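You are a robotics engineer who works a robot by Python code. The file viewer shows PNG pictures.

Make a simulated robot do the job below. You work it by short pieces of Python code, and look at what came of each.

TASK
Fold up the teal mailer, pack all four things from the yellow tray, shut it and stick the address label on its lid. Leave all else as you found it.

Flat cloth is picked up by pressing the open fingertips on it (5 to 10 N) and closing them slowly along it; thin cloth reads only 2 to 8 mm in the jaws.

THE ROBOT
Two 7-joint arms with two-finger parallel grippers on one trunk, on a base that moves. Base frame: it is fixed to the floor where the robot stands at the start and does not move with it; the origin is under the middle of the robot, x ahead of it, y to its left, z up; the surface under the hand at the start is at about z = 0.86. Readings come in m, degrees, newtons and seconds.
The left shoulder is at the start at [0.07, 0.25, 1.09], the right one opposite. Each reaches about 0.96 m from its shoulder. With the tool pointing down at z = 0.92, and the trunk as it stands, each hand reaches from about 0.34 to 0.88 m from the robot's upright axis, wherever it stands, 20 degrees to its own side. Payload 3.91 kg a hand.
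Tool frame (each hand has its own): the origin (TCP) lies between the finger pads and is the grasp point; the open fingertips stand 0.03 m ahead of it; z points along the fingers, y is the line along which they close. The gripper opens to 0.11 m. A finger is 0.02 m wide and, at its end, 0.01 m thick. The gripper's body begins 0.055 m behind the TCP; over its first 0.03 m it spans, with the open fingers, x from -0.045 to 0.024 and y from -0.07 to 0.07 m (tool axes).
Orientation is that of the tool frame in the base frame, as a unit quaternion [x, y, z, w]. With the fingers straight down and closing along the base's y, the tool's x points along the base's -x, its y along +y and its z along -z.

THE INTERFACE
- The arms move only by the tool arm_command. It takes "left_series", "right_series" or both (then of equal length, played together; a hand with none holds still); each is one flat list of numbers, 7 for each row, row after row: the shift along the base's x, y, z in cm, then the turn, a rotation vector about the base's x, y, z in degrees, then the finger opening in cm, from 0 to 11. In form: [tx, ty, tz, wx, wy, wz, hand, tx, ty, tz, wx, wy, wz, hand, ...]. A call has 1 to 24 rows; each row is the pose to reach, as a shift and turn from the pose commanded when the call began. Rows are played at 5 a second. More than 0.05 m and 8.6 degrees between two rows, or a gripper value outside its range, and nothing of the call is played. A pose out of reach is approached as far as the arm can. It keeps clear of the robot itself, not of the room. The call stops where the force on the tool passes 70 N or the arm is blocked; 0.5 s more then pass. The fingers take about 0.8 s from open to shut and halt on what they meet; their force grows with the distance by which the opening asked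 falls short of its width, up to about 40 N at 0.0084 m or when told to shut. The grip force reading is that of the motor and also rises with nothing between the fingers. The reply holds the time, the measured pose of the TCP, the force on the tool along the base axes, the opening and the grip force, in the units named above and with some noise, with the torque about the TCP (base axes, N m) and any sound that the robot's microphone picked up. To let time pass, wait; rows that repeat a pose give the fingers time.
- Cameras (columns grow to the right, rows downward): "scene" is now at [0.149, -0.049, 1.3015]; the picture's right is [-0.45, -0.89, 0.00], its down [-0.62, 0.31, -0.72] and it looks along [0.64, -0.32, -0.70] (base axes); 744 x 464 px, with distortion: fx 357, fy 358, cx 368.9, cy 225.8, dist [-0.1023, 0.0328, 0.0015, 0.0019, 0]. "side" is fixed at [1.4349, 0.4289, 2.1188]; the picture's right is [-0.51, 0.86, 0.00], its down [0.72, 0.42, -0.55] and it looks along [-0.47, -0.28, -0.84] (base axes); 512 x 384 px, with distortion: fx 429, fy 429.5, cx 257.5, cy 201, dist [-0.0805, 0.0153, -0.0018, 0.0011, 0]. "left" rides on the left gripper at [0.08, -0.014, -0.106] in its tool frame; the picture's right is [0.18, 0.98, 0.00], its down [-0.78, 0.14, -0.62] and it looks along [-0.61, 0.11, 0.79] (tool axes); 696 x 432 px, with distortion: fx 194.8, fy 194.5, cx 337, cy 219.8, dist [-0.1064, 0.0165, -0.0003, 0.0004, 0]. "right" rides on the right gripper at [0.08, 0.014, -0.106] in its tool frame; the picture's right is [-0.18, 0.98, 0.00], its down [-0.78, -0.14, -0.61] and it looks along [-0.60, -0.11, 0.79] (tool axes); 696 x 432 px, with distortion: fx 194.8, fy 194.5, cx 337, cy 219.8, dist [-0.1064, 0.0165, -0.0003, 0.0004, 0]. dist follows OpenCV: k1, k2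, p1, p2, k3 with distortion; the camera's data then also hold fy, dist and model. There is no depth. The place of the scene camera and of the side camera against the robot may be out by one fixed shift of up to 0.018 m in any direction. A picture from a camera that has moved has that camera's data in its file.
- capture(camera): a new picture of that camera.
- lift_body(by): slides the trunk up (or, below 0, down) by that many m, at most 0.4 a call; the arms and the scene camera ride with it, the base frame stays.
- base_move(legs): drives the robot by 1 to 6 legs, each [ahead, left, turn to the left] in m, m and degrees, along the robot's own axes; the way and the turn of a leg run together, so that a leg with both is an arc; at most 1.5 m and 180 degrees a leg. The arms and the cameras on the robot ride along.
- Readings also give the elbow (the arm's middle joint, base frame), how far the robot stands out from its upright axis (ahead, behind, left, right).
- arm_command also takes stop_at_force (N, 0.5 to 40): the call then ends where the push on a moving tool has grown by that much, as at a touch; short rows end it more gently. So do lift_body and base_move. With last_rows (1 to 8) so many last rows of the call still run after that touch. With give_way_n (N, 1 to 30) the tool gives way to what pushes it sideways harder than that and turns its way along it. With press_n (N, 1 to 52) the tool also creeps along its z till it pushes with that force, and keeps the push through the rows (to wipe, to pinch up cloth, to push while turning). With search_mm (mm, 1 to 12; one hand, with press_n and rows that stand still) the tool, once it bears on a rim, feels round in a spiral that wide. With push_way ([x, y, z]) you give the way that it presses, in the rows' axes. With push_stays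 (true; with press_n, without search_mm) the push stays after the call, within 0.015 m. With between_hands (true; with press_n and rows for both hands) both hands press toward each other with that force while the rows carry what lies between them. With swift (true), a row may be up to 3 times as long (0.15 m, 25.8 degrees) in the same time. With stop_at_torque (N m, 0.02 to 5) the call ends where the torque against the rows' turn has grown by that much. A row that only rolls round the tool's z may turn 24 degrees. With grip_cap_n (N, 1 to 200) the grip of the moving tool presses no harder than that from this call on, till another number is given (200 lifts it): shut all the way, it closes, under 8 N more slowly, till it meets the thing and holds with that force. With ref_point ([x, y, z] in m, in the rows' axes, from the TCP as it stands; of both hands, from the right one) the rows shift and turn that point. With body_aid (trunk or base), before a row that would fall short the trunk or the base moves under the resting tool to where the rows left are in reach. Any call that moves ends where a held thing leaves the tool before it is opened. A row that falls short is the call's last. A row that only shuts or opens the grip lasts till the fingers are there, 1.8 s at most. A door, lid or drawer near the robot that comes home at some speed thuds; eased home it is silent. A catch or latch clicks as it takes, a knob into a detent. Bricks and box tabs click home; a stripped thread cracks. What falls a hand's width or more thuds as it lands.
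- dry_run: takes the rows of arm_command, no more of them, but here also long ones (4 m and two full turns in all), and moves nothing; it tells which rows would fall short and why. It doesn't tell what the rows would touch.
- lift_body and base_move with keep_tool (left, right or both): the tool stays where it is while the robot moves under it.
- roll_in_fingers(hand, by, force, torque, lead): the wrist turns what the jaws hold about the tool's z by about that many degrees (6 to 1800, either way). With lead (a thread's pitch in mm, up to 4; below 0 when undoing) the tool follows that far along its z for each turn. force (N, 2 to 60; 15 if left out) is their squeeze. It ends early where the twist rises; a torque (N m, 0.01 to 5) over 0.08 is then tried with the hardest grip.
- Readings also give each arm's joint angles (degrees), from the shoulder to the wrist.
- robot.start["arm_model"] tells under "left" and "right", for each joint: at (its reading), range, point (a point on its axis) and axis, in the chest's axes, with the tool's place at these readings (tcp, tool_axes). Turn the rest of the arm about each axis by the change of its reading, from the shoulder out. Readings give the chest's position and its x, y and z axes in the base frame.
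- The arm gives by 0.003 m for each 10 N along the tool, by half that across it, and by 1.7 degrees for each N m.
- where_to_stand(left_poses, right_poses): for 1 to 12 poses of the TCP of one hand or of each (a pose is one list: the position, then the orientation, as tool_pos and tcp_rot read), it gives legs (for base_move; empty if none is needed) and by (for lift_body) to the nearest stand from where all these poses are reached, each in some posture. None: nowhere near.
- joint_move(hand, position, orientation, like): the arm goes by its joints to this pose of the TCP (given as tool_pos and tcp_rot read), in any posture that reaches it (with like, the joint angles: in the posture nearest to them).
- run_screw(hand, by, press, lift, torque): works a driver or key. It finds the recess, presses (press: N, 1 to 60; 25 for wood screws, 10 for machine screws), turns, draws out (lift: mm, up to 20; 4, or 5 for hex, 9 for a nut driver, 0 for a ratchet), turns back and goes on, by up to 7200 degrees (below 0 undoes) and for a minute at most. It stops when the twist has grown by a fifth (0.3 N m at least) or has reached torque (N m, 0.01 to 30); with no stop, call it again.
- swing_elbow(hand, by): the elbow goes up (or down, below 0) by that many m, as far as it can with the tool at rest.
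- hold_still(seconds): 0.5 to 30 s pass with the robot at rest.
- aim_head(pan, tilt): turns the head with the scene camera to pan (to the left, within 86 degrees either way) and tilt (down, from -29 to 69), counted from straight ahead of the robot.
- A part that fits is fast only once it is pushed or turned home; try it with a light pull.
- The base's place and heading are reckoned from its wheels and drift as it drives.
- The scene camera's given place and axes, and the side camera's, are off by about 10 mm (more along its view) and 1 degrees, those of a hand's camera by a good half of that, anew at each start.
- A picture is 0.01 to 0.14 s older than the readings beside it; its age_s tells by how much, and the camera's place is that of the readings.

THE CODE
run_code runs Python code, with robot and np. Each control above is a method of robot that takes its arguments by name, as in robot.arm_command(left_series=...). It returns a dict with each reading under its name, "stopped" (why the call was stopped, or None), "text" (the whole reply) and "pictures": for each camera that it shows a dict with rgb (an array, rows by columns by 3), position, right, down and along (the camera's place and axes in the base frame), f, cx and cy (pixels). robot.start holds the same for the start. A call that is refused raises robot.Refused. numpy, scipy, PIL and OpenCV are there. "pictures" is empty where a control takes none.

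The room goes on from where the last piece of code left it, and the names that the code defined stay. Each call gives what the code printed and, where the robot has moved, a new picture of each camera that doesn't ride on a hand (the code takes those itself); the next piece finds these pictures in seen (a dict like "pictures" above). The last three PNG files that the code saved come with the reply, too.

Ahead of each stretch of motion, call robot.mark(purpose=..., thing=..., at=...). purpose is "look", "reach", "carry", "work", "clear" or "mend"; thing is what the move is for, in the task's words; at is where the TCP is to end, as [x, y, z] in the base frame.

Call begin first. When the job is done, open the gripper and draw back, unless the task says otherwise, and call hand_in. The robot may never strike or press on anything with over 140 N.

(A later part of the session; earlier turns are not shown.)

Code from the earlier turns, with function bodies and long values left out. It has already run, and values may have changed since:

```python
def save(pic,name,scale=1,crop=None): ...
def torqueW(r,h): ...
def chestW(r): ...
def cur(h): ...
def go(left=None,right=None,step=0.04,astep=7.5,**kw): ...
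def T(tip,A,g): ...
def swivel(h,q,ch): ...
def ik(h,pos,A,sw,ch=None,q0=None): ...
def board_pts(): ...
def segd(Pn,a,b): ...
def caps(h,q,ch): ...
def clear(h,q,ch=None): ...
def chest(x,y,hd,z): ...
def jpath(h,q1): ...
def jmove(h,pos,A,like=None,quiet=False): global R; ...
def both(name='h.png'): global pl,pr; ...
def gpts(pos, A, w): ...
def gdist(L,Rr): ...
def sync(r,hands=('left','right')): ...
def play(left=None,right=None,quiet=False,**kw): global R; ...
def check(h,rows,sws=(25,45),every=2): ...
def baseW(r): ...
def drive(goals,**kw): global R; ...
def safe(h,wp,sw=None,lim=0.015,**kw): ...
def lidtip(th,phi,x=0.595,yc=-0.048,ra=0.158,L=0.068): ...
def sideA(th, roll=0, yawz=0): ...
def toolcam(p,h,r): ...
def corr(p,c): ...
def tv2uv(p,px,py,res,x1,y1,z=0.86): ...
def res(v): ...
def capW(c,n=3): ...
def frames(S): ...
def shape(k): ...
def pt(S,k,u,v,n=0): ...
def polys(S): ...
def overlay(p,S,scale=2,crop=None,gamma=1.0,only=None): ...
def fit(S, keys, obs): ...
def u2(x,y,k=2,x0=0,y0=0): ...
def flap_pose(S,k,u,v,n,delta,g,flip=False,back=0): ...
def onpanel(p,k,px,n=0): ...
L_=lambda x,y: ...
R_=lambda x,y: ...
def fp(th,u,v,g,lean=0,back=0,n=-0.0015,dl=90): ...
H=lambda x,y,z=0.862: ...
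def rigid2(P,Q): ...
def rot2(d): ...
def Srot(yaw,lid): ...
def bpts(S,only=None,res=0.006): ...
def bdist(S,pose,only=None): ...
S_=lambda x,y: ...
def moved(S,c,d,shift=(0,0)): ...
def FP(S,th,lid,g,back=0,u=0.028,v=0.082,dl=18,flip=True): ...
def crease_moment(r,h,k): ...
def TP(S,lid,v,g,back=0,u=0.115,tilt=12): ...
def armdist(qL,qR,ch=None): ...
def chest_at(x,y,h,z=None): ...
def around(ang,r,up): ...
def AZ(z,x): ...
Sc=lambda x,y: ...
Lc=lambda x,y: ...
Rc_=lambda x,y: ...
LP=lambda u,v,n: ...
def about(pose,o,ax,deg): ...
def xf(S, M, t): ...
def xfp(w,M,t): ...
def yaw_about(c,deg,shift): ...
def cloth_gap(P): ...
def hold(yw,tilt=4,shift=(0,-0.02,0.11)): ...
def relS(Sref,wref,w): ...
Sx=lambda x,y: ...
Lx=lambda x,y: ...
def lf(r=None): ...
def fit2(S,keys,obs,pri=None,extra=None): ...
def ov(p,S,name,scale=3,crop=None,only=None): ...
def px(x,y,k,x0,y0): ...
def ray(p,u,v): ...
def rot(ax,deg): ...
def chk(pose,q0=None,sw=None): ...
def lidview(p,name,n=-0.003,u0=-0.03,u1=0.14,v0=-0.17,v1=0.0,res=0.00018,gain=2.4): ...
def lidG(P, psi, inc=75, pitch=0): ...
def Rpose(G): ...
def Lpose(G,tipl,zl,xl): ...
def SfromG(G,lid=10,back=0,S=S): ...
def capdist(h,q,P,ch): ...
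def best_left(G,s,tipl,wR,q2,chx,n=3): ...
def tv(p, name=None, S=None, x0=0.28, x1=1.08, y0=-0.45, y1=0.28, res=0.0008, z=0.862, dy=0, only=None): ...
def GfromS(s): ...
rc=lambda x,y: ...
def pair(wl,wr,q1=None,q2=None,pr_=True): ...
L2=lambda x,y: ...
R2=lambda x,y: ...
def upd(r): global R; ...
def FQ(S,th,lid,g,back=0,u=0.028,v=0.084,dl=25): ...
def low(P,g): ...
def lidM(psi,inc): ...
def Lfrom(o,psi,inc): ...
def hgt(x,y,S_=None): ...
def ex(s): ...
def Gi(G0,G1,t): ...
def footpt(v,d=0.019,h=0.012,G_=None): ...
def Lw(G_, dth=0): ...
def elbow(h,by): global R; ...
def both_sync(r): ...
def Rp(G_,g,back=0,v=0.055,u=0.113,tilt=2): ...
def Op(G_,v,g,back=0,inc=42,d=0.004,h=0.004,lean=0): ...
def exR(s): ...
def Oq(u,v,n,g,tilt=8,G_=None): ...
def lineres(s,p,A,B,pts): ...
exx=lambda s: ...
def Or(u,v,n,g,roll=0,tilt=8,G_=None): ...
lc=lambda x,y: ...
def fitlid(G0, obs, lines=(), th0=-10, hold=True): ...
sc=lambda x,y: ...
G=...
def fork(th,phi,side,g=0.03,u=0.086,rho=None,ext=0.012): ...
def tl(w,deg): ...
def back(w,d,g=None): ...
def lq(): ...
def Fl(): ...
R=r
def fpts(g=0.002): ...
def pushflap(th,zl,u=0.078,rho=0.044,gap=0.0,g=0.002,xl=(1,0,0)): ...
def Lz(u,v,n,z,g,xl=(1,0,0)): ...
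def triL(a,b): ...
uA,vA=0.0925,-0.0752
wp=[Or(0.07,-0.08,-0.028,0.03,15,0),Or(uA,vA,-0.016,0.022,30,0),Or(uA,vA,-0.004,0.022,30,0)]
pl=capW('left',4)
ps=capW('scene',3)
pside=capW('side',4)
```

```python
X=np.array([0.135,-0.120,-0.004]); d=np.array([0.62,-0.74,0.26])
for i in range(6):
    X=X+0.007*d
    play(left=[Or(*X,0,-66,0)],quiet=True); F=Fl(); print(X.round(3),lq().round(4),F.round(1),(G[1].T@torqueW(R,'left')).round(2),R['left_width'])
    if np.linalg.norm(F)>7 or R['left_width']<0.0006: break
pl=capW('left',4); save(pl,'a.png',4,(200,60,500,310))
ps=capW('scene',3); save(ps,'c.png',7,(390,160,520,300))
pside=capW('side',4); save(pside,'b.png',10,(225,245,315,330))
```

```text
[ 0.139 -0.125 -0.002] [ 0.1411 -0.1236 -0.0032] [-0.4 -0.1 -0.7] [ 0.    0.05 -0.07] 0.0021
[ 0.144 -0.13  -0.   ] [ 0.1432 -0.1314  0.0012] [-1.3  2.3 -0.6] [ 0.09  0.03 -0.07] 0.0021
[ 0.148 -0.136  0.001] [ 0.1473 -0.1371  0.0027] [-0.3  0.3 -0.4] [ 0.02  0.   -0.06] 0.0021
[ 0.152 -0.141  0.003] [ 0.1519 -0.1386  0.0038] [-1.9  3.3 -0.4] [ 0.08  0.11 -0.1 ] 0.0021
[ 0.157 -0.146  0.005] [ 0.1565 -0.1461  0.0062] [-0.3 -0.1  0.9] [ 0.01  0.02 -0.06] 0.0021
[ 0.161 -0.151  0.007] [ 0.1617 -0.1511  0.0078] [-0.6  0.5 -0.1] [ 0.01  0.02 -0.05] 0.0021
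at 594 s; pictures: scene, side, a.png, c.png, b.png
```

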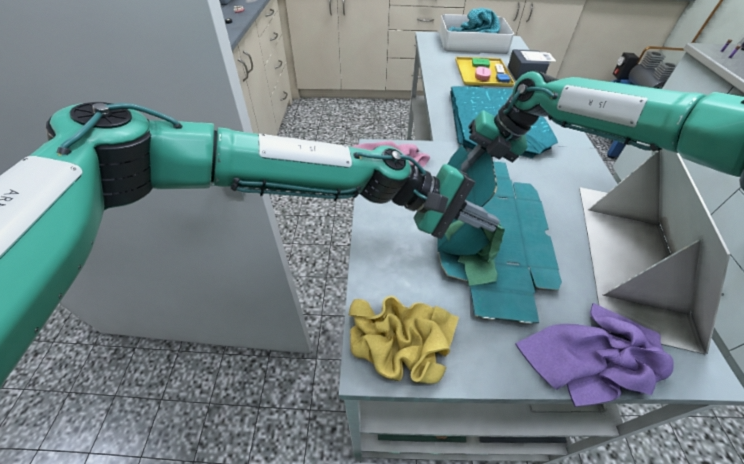

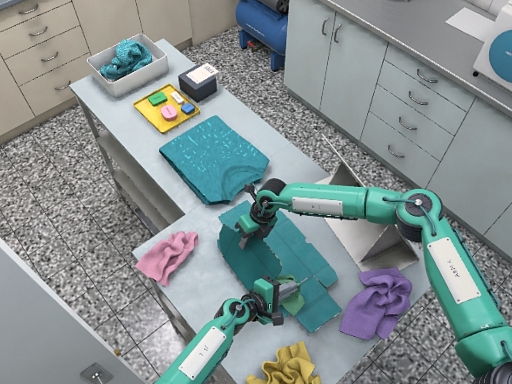

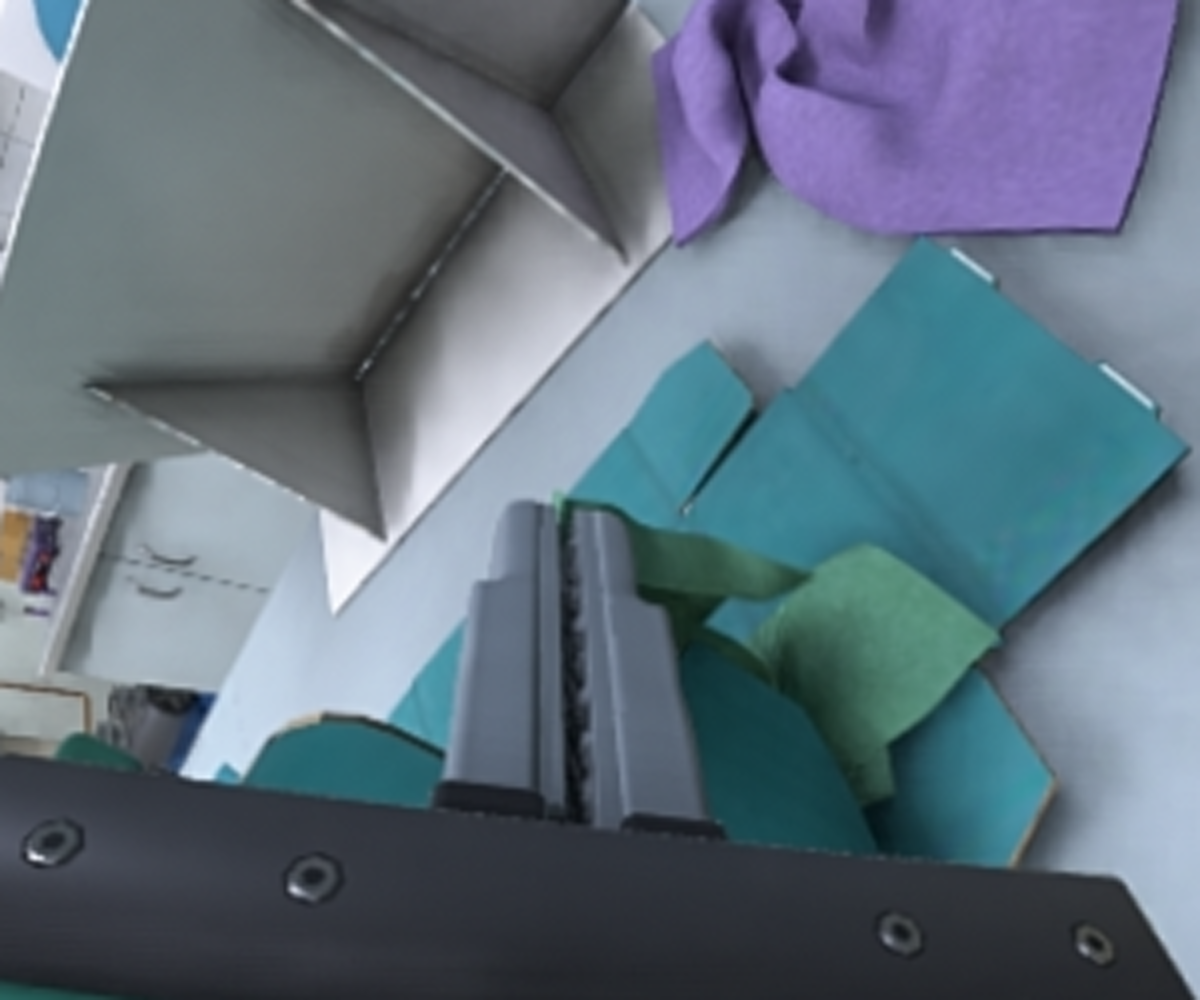

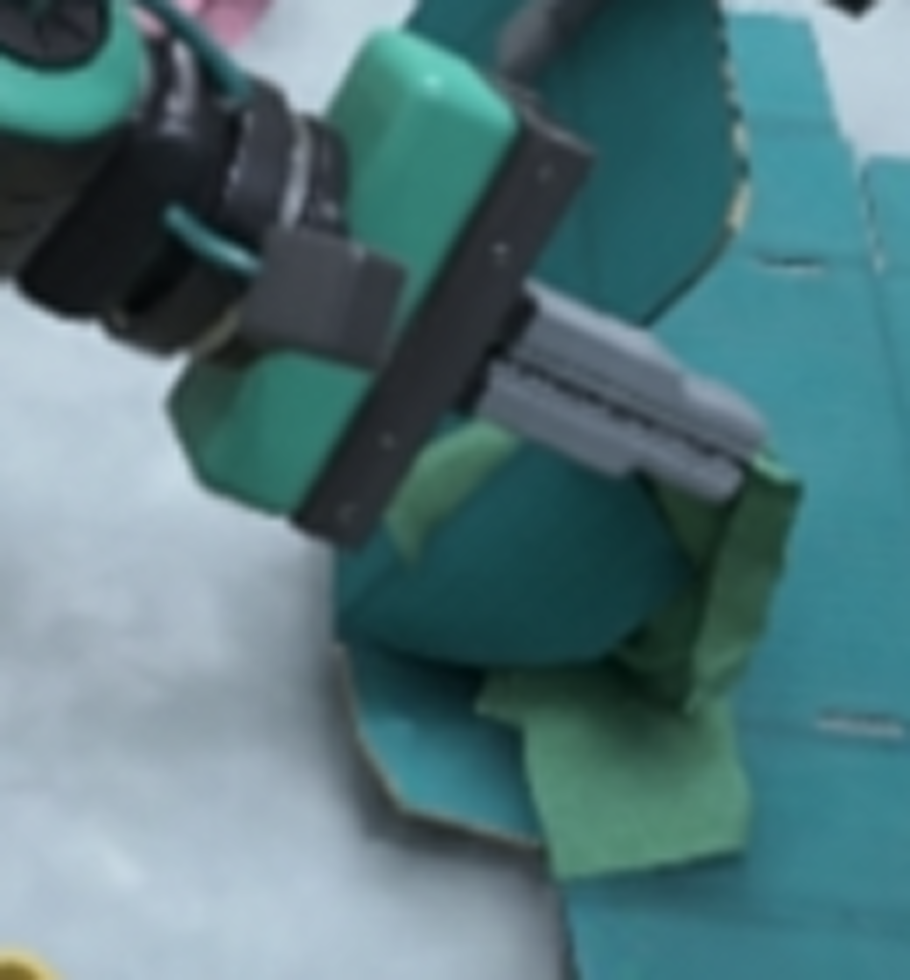

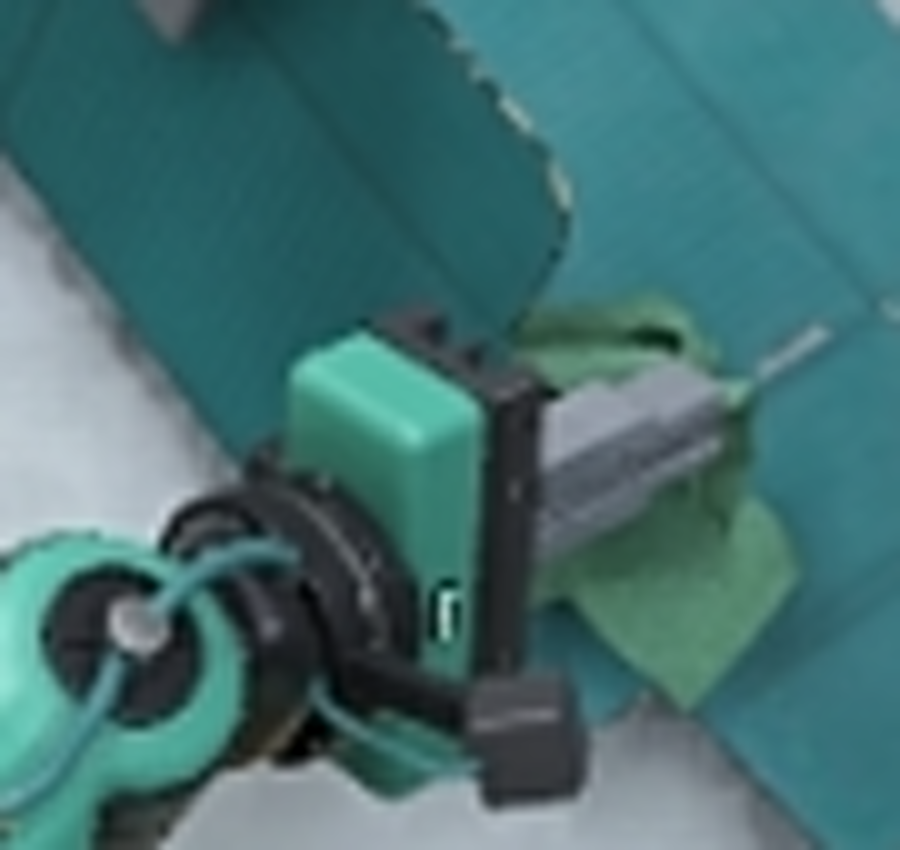

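```python
qL=np.array(R['left_joint angles']);ch=chestW(R);swL=swivel('left',qL,ch)
X1=X+0.045*d; X2=X+0.1*d
for x_ in (X1,X2): pair(Or(*x_,0,-66,0),cur('right'))
go(left=[Or(*X1,0,-66,0)],step=0.005,quiet=True,stop_at_force=10); lf()
pl=capW('left',4); save(pl,'a.png',4,(200,60,500,310))
ps=capW('scene',3); save(ps,'c.png',7,(390,160,540,320))
pside=capW('side',4); save(pside,'b.png',10,(225,245,325,345))
```

```text
[  84.    9. -108.   87.  -25.   16. -142.] 0.0 [  88.   34. -109.   61.  -59.   57.   25.] 0.0 arm 0.109 g 0.098 door 0.2 board 0.091
[  86.    7. -108.   94.  -42.   11. -121.] 0.0 [  88.   34. -109.   61.  -59.   57.   25.] 0.0 arm 0.118 g 0.131 door 0.208 board 0.091
tip lid [ 0.1889 -0.1844  0.0186] F lid [-3.4  3.6 -0.3] Fr lid [ 5.  -3.   0.8] w 0.0021 40.2 None
at 596 s; pictures: scene, side, a.png, c.png, b.png
```

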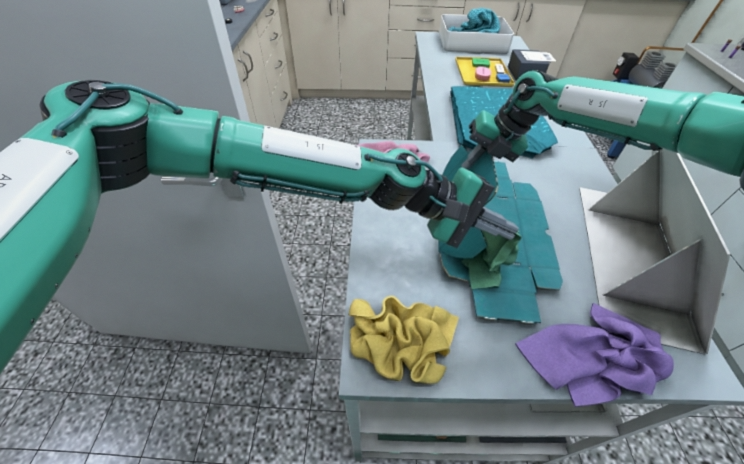

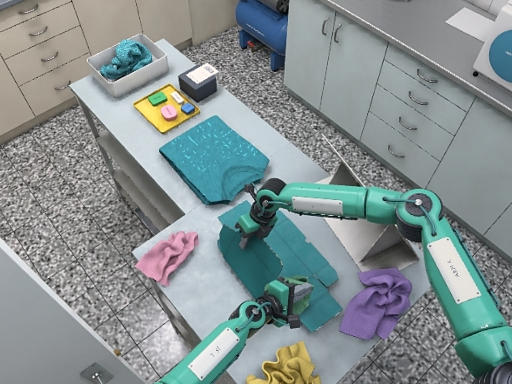

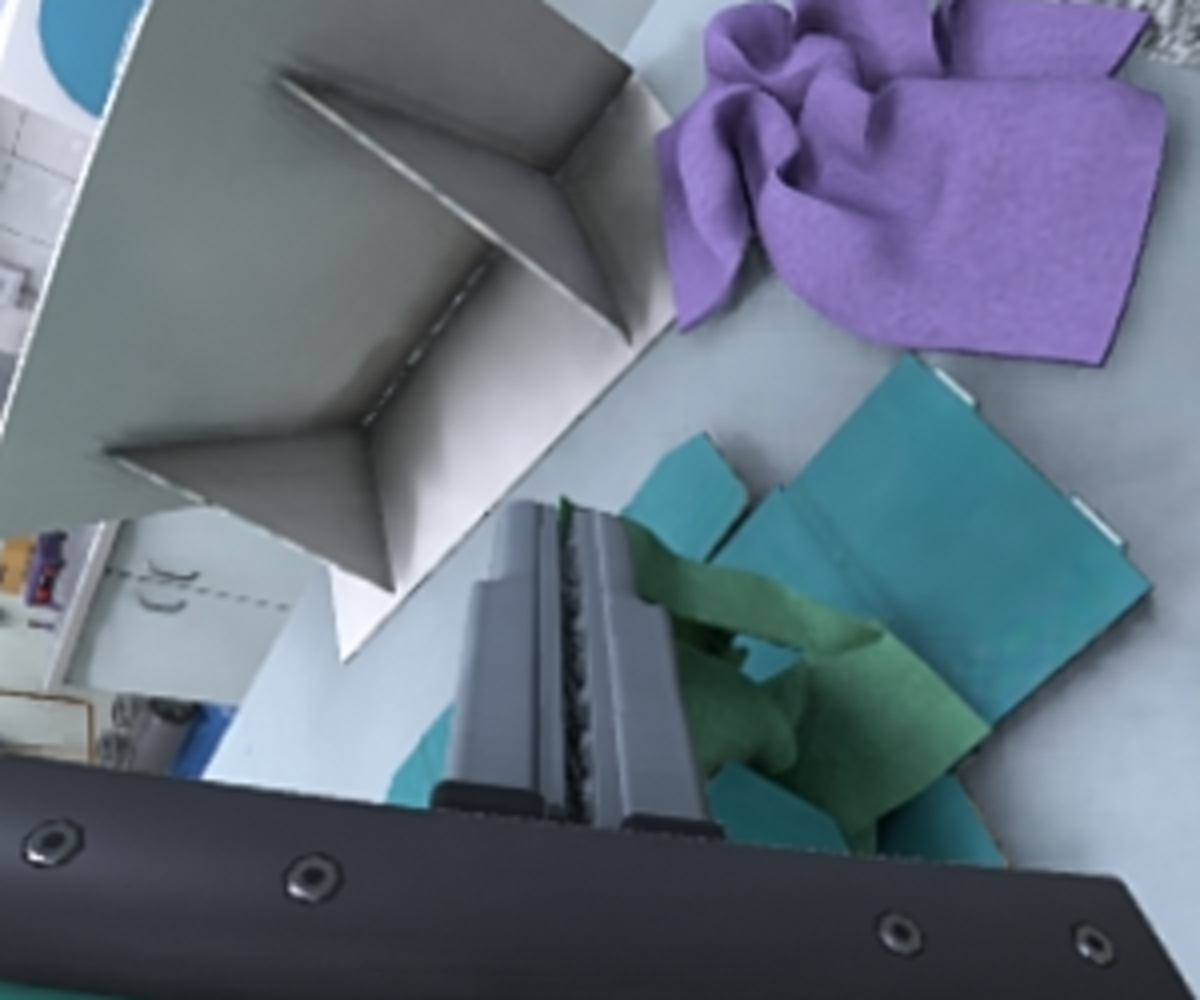

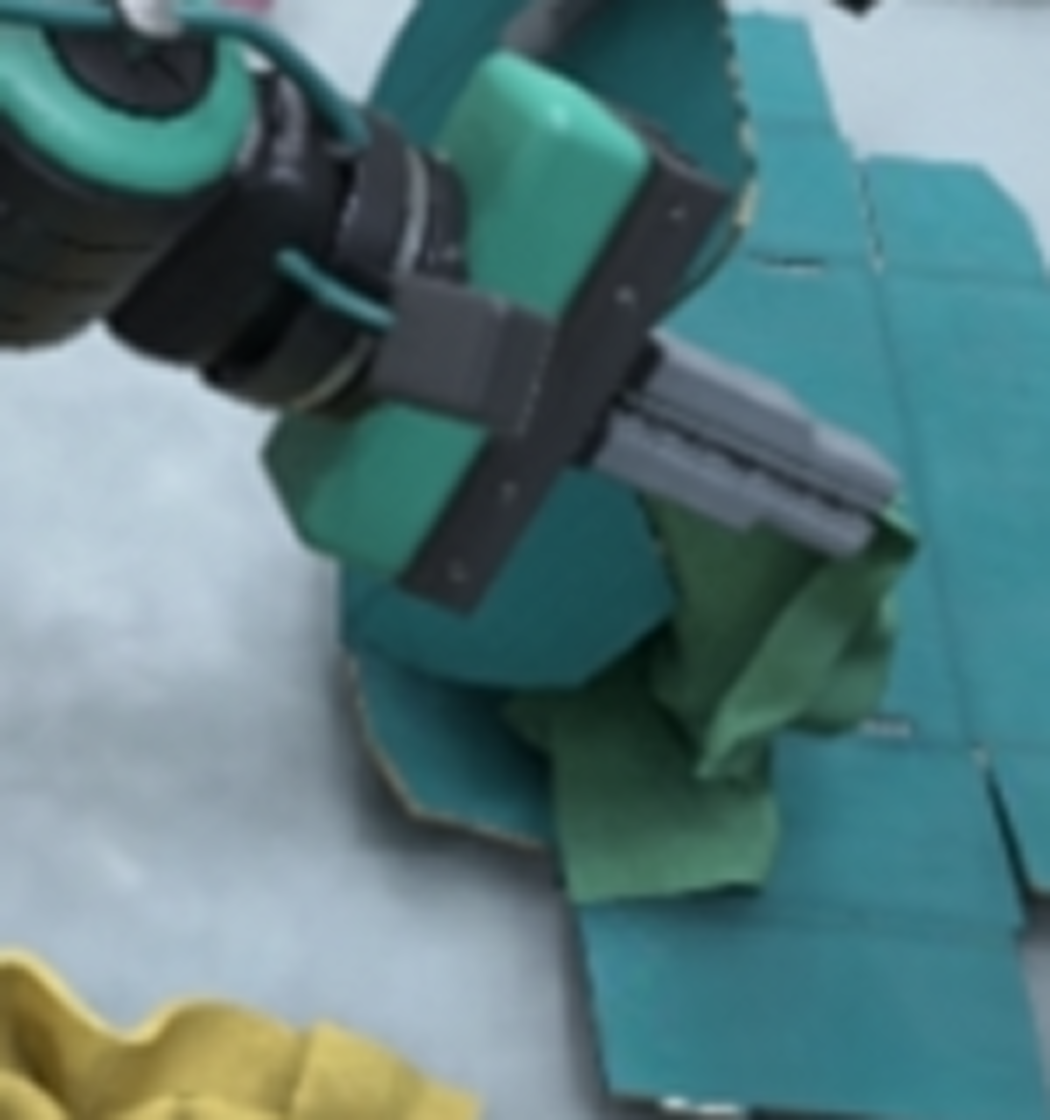

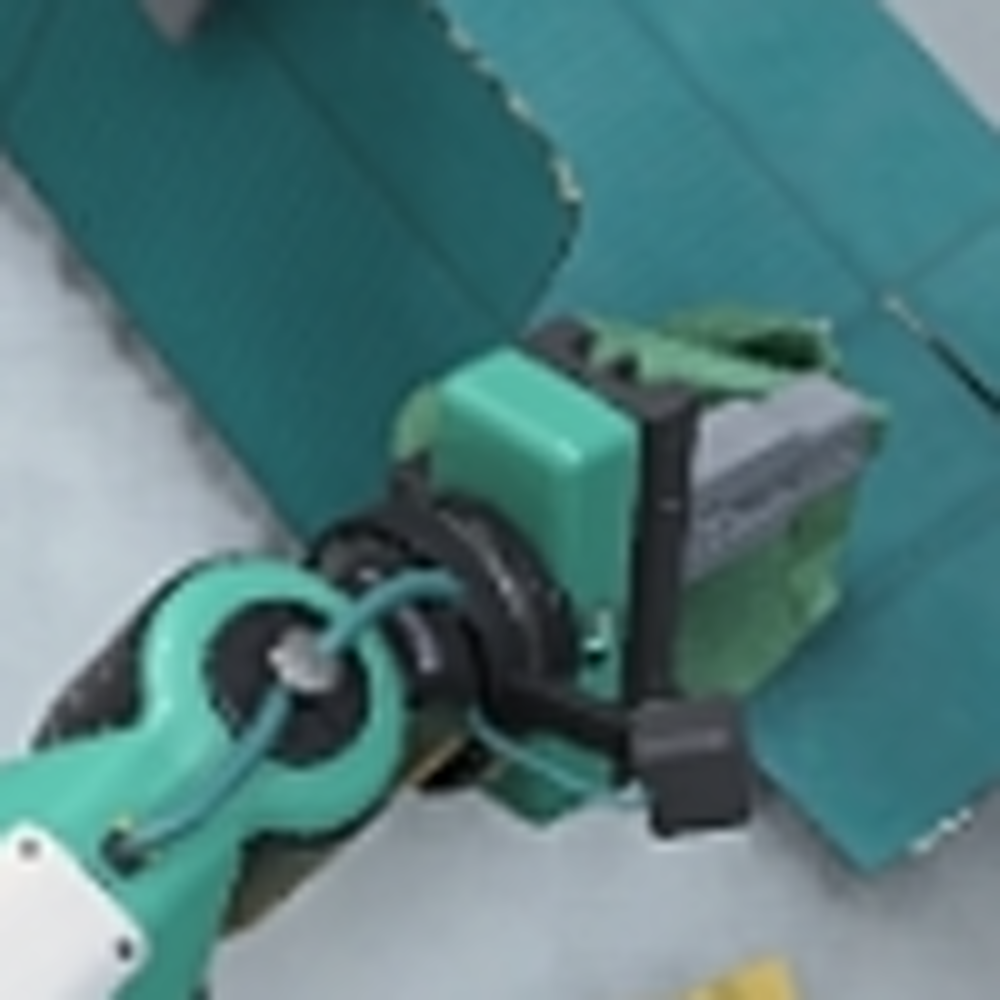

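```python
X=X1.copy()
for i in range(8):
    X=X+0.005*d
    play(left=[Or(*X,0,-66,0)],quiet=True); F=Fl(); print(X.round(3),lq().round(4),F.round(1),(G[1].T@torqueW(R,'left')).round(2),R['left_width'])
    if np.linalg.norm(F)>13 or R['left_width']<0.0006: break
pl=capW('left',4); save(pl,'a.png',4,(200,60,500,310))
ps=capW('scene',3); save(ps,'c.png',7,(390,160,540,320))
pside=capW('side',4); save(pside,'b.png',10,(225,245,325,345))
```

```text
[ 0.192 -0.188  0.02 ] [ 0.1907 -0.1857  0.0208] [-4.6  4.5 -1.2] [ 0.18  0.14 -0.04] 0.0021
[ 0.195 -0.192  0.021] [ 0.192  -0.1892  0.0219] [-6.7  7.8 -1.4] [ 0.28  0.21 -0.06] 0.0021
[ 0.198 -0.195  0.023] [ 0.1949 -0.1902  0.022 ] [-6.9  9.3 -1.9] [ 0.27  0.26 -0.06] 0.0021
[ 0.201 -0.199  0.024] [ 0.1977 -0.1931  0.0216] [-8.9 10.5 -1.6] [ 0.34  0.27 -0.08] 0.0021
at 600 s; pictures: scene, side, a.png, c.png, b.png
```

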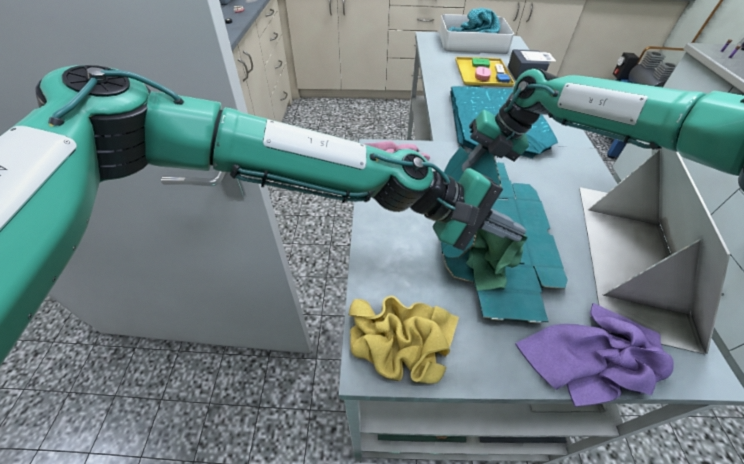

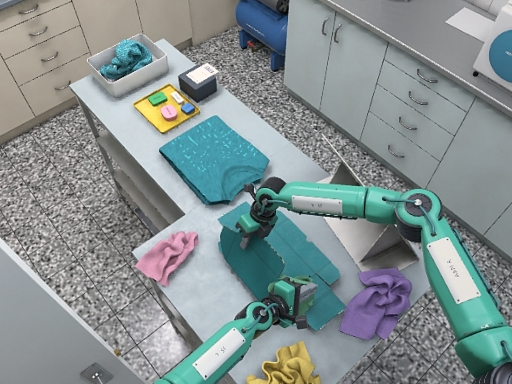

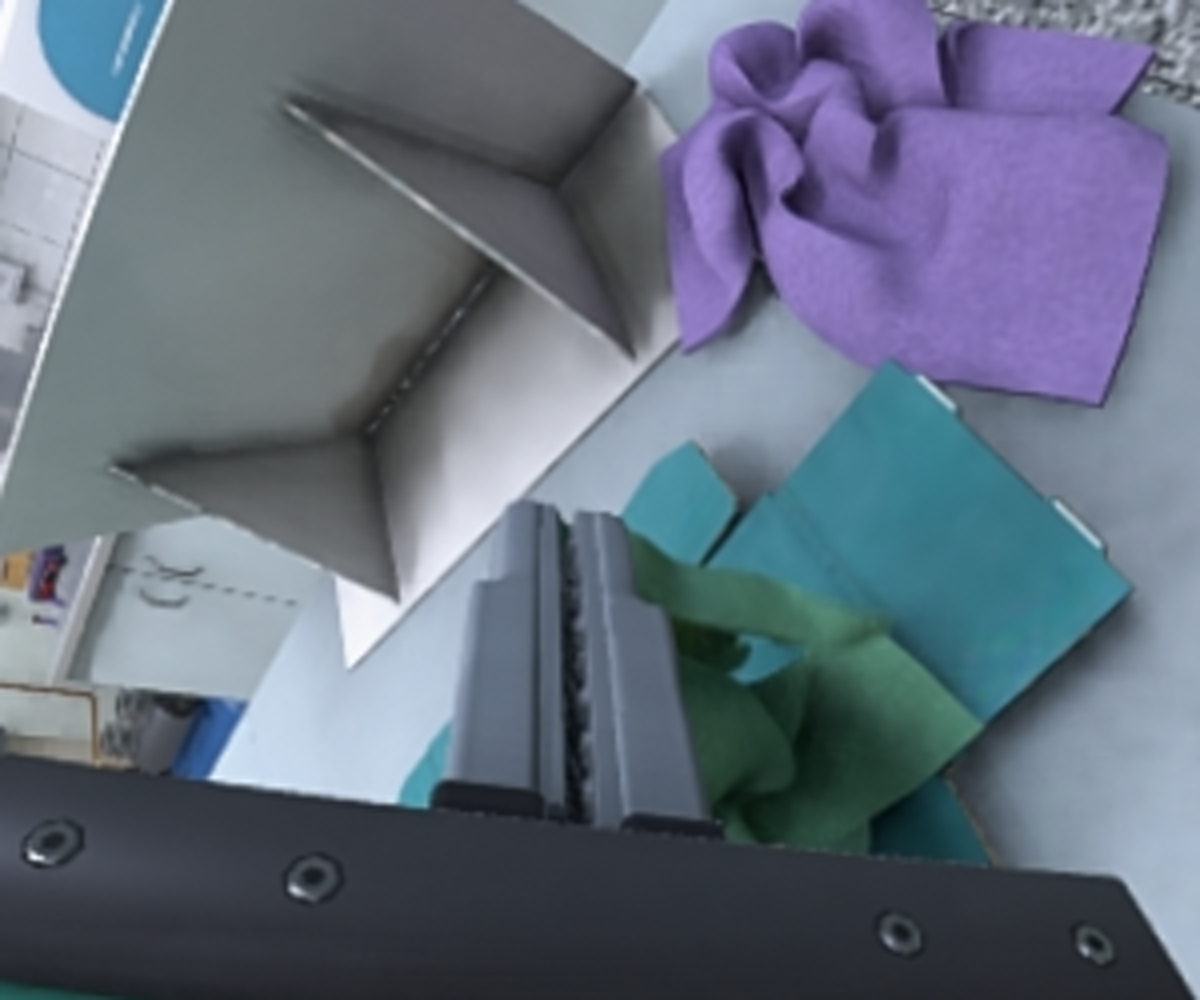

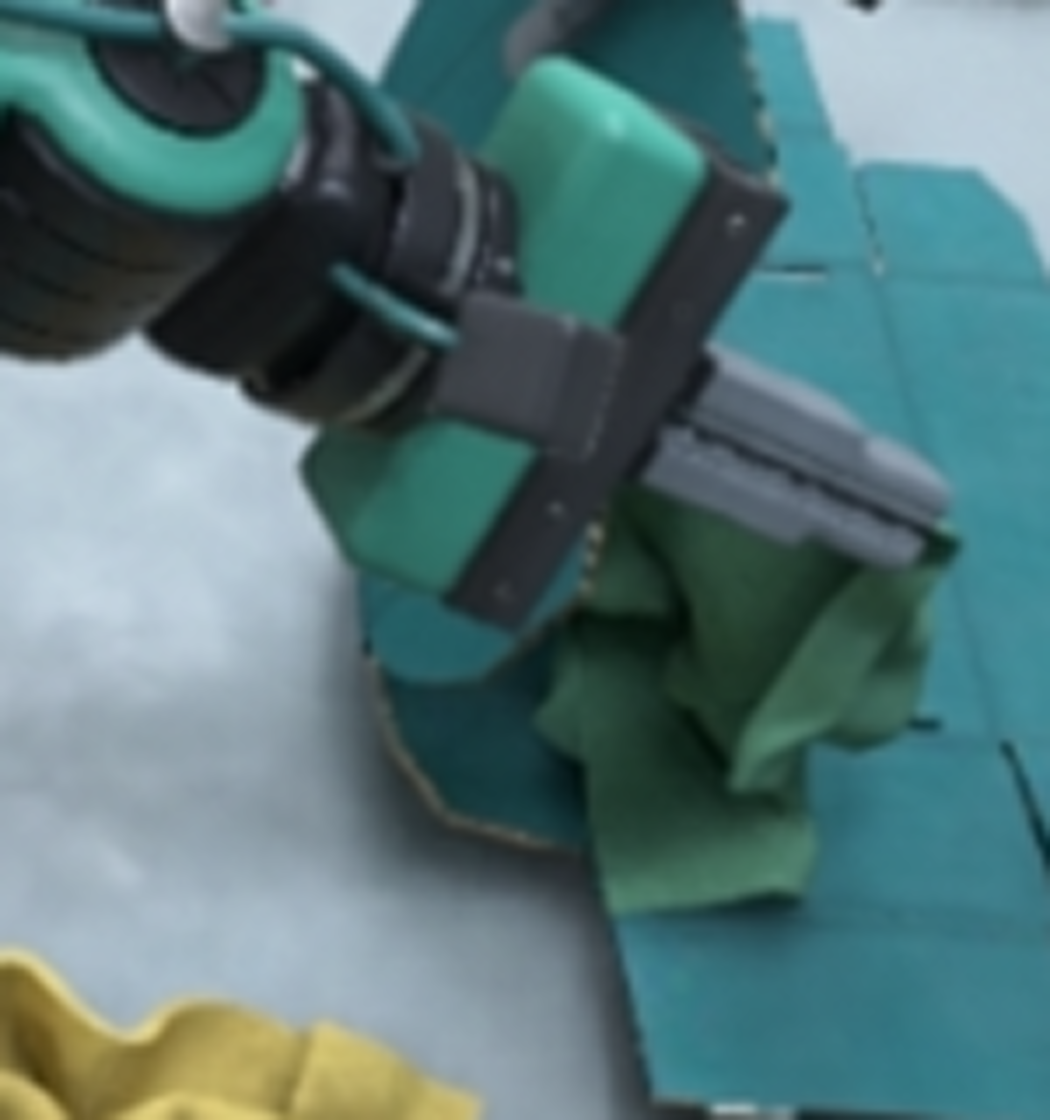

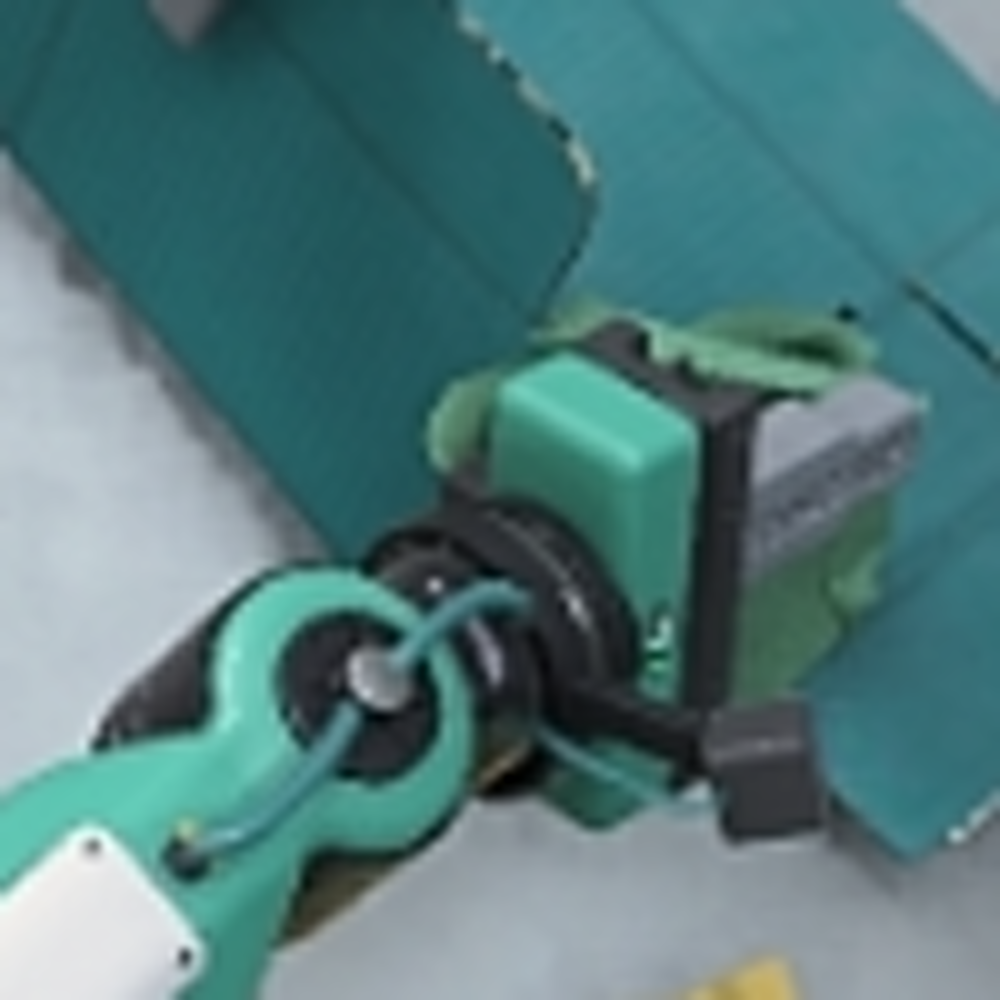

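```python
qL=np.array(R['left_joint angles']);ch=chestW(R);swL=swivel('left',qL,ch); print(qL,swL)
cands=[Lz(0.185,-0.178,0.02,(0,0,1),0,(0.41,-0.91,0)),Lz(0.19,-0.16,0.035,(-0.35,0.15,0.92),0,(0.5,-0.86,0)),Lz(0.195,-0.145,0.05,(-0.62,0.3,0.72),0,(0.6,-0.75,0.3)),Lz(0.195,-0.145,0.05,(-0.62,0.5,0.6),0,(1,0,0))]
for w in cands: pair(w,cur('right'))
go(left=cands[:1],step=0.01,quiet=True); lf()
ps=capW('scene',3); save(ps,'c.png',7,(390,160,540,320))
pside=capW('side',4); save(pside,'b.png',10,(225,245,325,345))
```

```text
[  87.8    7.9 -111.5   90.5  -19.3   11.7 -143.2] 14.758256420030813
[  86.    8. -112.   86.  -10.   16. -153.] 0.0 [  88.   34. -109.   61.  -59.   57.   25.] 0.0 arm 0.102 g 0.093 door 0.199 board 0.091
[  91.    1. -108.   85.  -84.   26.  -72.] 0.0 [  88.   34. -109.   61.  -59.   57.   25.] 0.0 arm 0.075 g 0.076 door 0.203 board 0.091
[  93.   -9. -106.   79. -100.   48.  -44.] 0.0 [  88.   34. -109.   61.  -59.   57.   25.] 0.0 arm 0.033 g 0.068 door 0.222 board 0.091
[  93.  -11. -106.   83.   61.  -57. -136.] 0.0 [  88.   34. -109.   61.  -59.   57.   25.] 0.0 arm 0.022 g 0.099 door 0.231 board 0.091
tip lid [ 0.1861 -0.1767  0.0203] F lid [-0.3  0.8 -0.4] Fr lid [ 2.8 -2.  -1. ] w 0.0021 39.6 None
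at 601 s; pictures: scene, side, c.png, b.png
```

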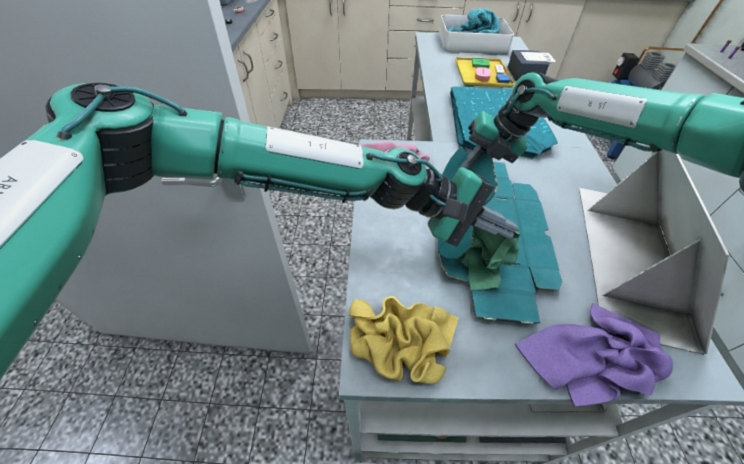

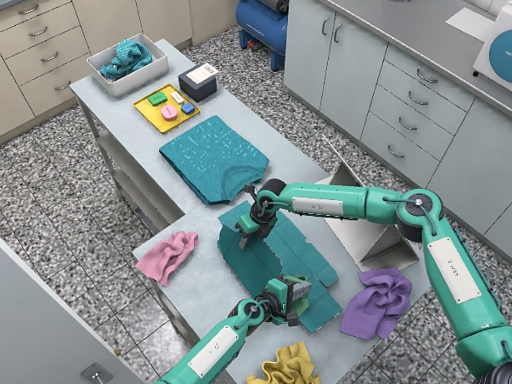

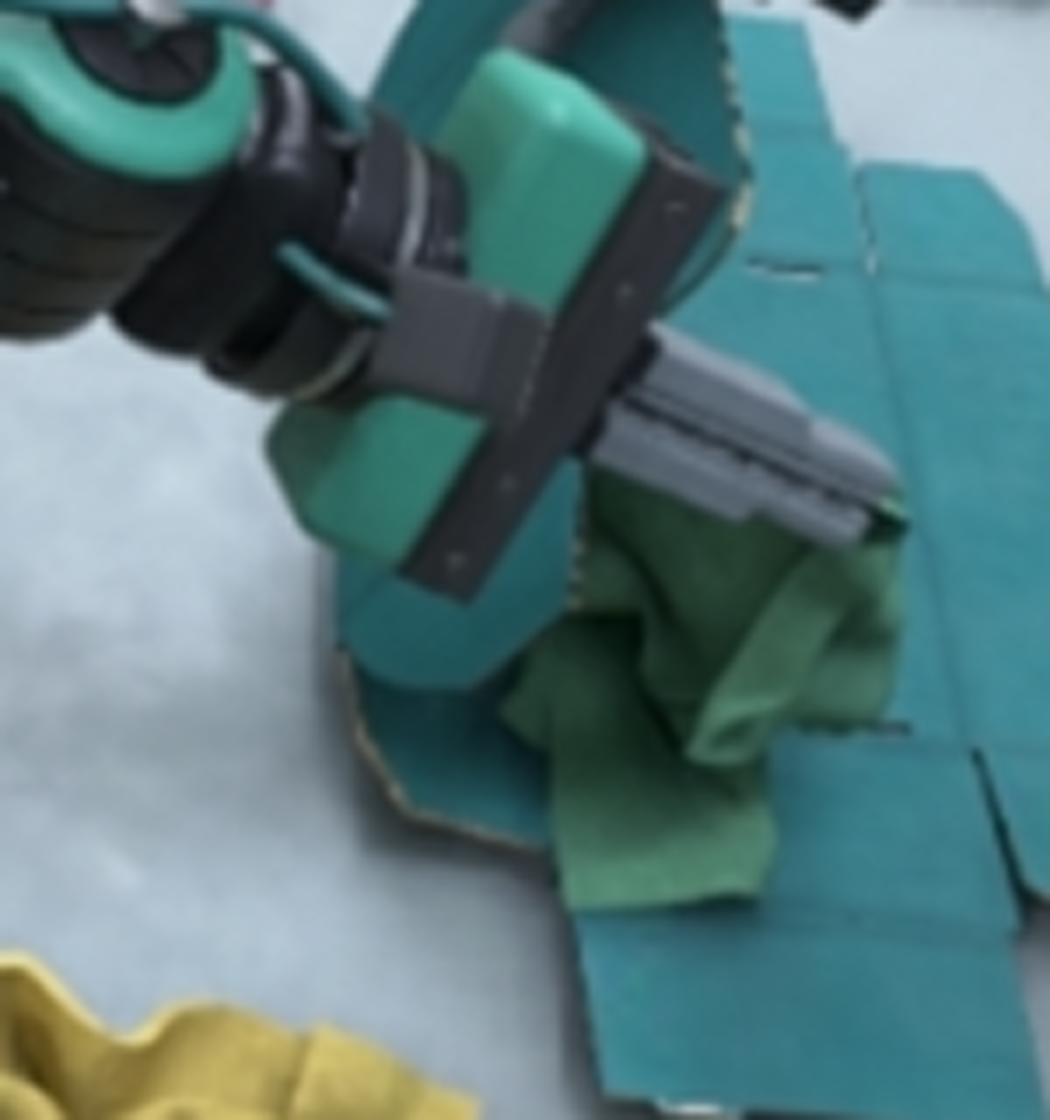

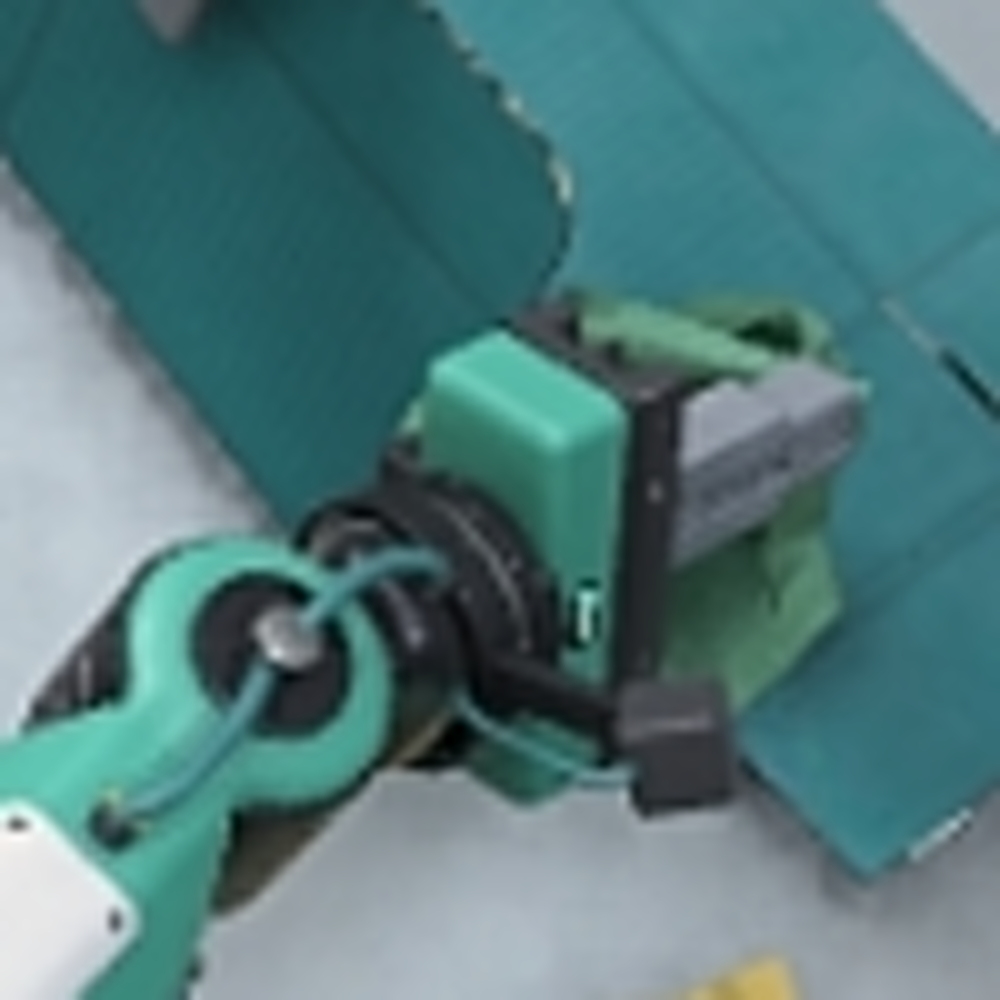

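```python
wp=[Lz(0.16,-0.16,0.045,(-0.05,0.05,1),0,(0.6,-0.8,0)),Lz(0.14,-0.15,0.06,(-0.1,0.1,1),0,(0.75,-0.66,0))]
wp2=[Lz(0.141,-0.15,0.06,(-0.1,0.1,1),0.012,(0.75,-0.66,0)),Lz(0.146,-0.152,0.045,(-0.1,0.1,1),0.016,(0.78,-0.62,0)),Lz(0.14,-0.152,-0.015,(-0.12,0.12,1),0.01,(0.9,-0.4,0)),Lz(0.09,-0.135,-0.035,(-0.15,0.15,1),0.002)]
for w in wp+wp2: pair(w,cur('right'))
go(left=wp,step=0.012,quiet=True); lf()
go(left=wp2,step=0.014,quiet=True); lf(); print(R['left_joint angles'])
pl=capW('left',4); save(pl,'a.png',5,(200,60,440,260)); lidview(pl,'b.png')
ps=capW('scene',3); save(ps,'c.png',7,(390,160,540,320))
```

```text
[  84.    4. -113.   81.  -18.   14. -135.] 0.0 [  88.   34. -109.   61.  -59.   57.   25.] 0.0 arm 0.081 g 0.087 door 0.201 board 0.093
[  83.    2. -114.   79.  -29.   12. -112.] 0.0 [  88.   34. -109.   61.  -59.   57.   25.] 0.0 arm 0.075 g 0.083 door 0.206 board 0.093
[  83.    2. -113.   79.  -30.   12. -112.] 0.0 [  88.   34. -109.   61.  -59.   57.   25.] 0.0 arm 0.075 g 0.082 door 0.206 board 0.093
[  84.    4. -113.   81.  -33.   12. -106.] 0.0 [  88.   34. -109.   61.  -59.   57.   25.] 0.0 arm 0.077 g 0.084 door 0.202 board 0.093
[  86.   12. -112.   89.  -42.   13.  -83.] 0.0 [  88.   34. -109.   61.  -59.   57.   25.] 0.0 arm 0.103 g 0.104 door 0.189 board 0.093
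[  83.   15. -113.   86.  -40.   14.  -65.] 0.0 [  88.   34. -109.   61.  -59.   57.   25.] 0.0 arm 0.136 g 0.117 door 0.178 board 0.093
tip lid [ 0.1387 -0.1521  0.0608] F lid [-0.8 -0.4 -0.1] Fr lid [ 2.8 -0.7 -0.6] w 0.0021 40.2 None
tip lid [ 0.0906 -0.133  -0.0374] F lid [0.3 0.1 0.1] Fr lid [ 1.4 -0.4 -0.2] w 0.0 31.4 None
[91.4, 11.4, -124.8, 87.4, 11.6, 10.6, -108.0]
at 606 s; pictures: scene, side, a.png, b.png, c.png
```

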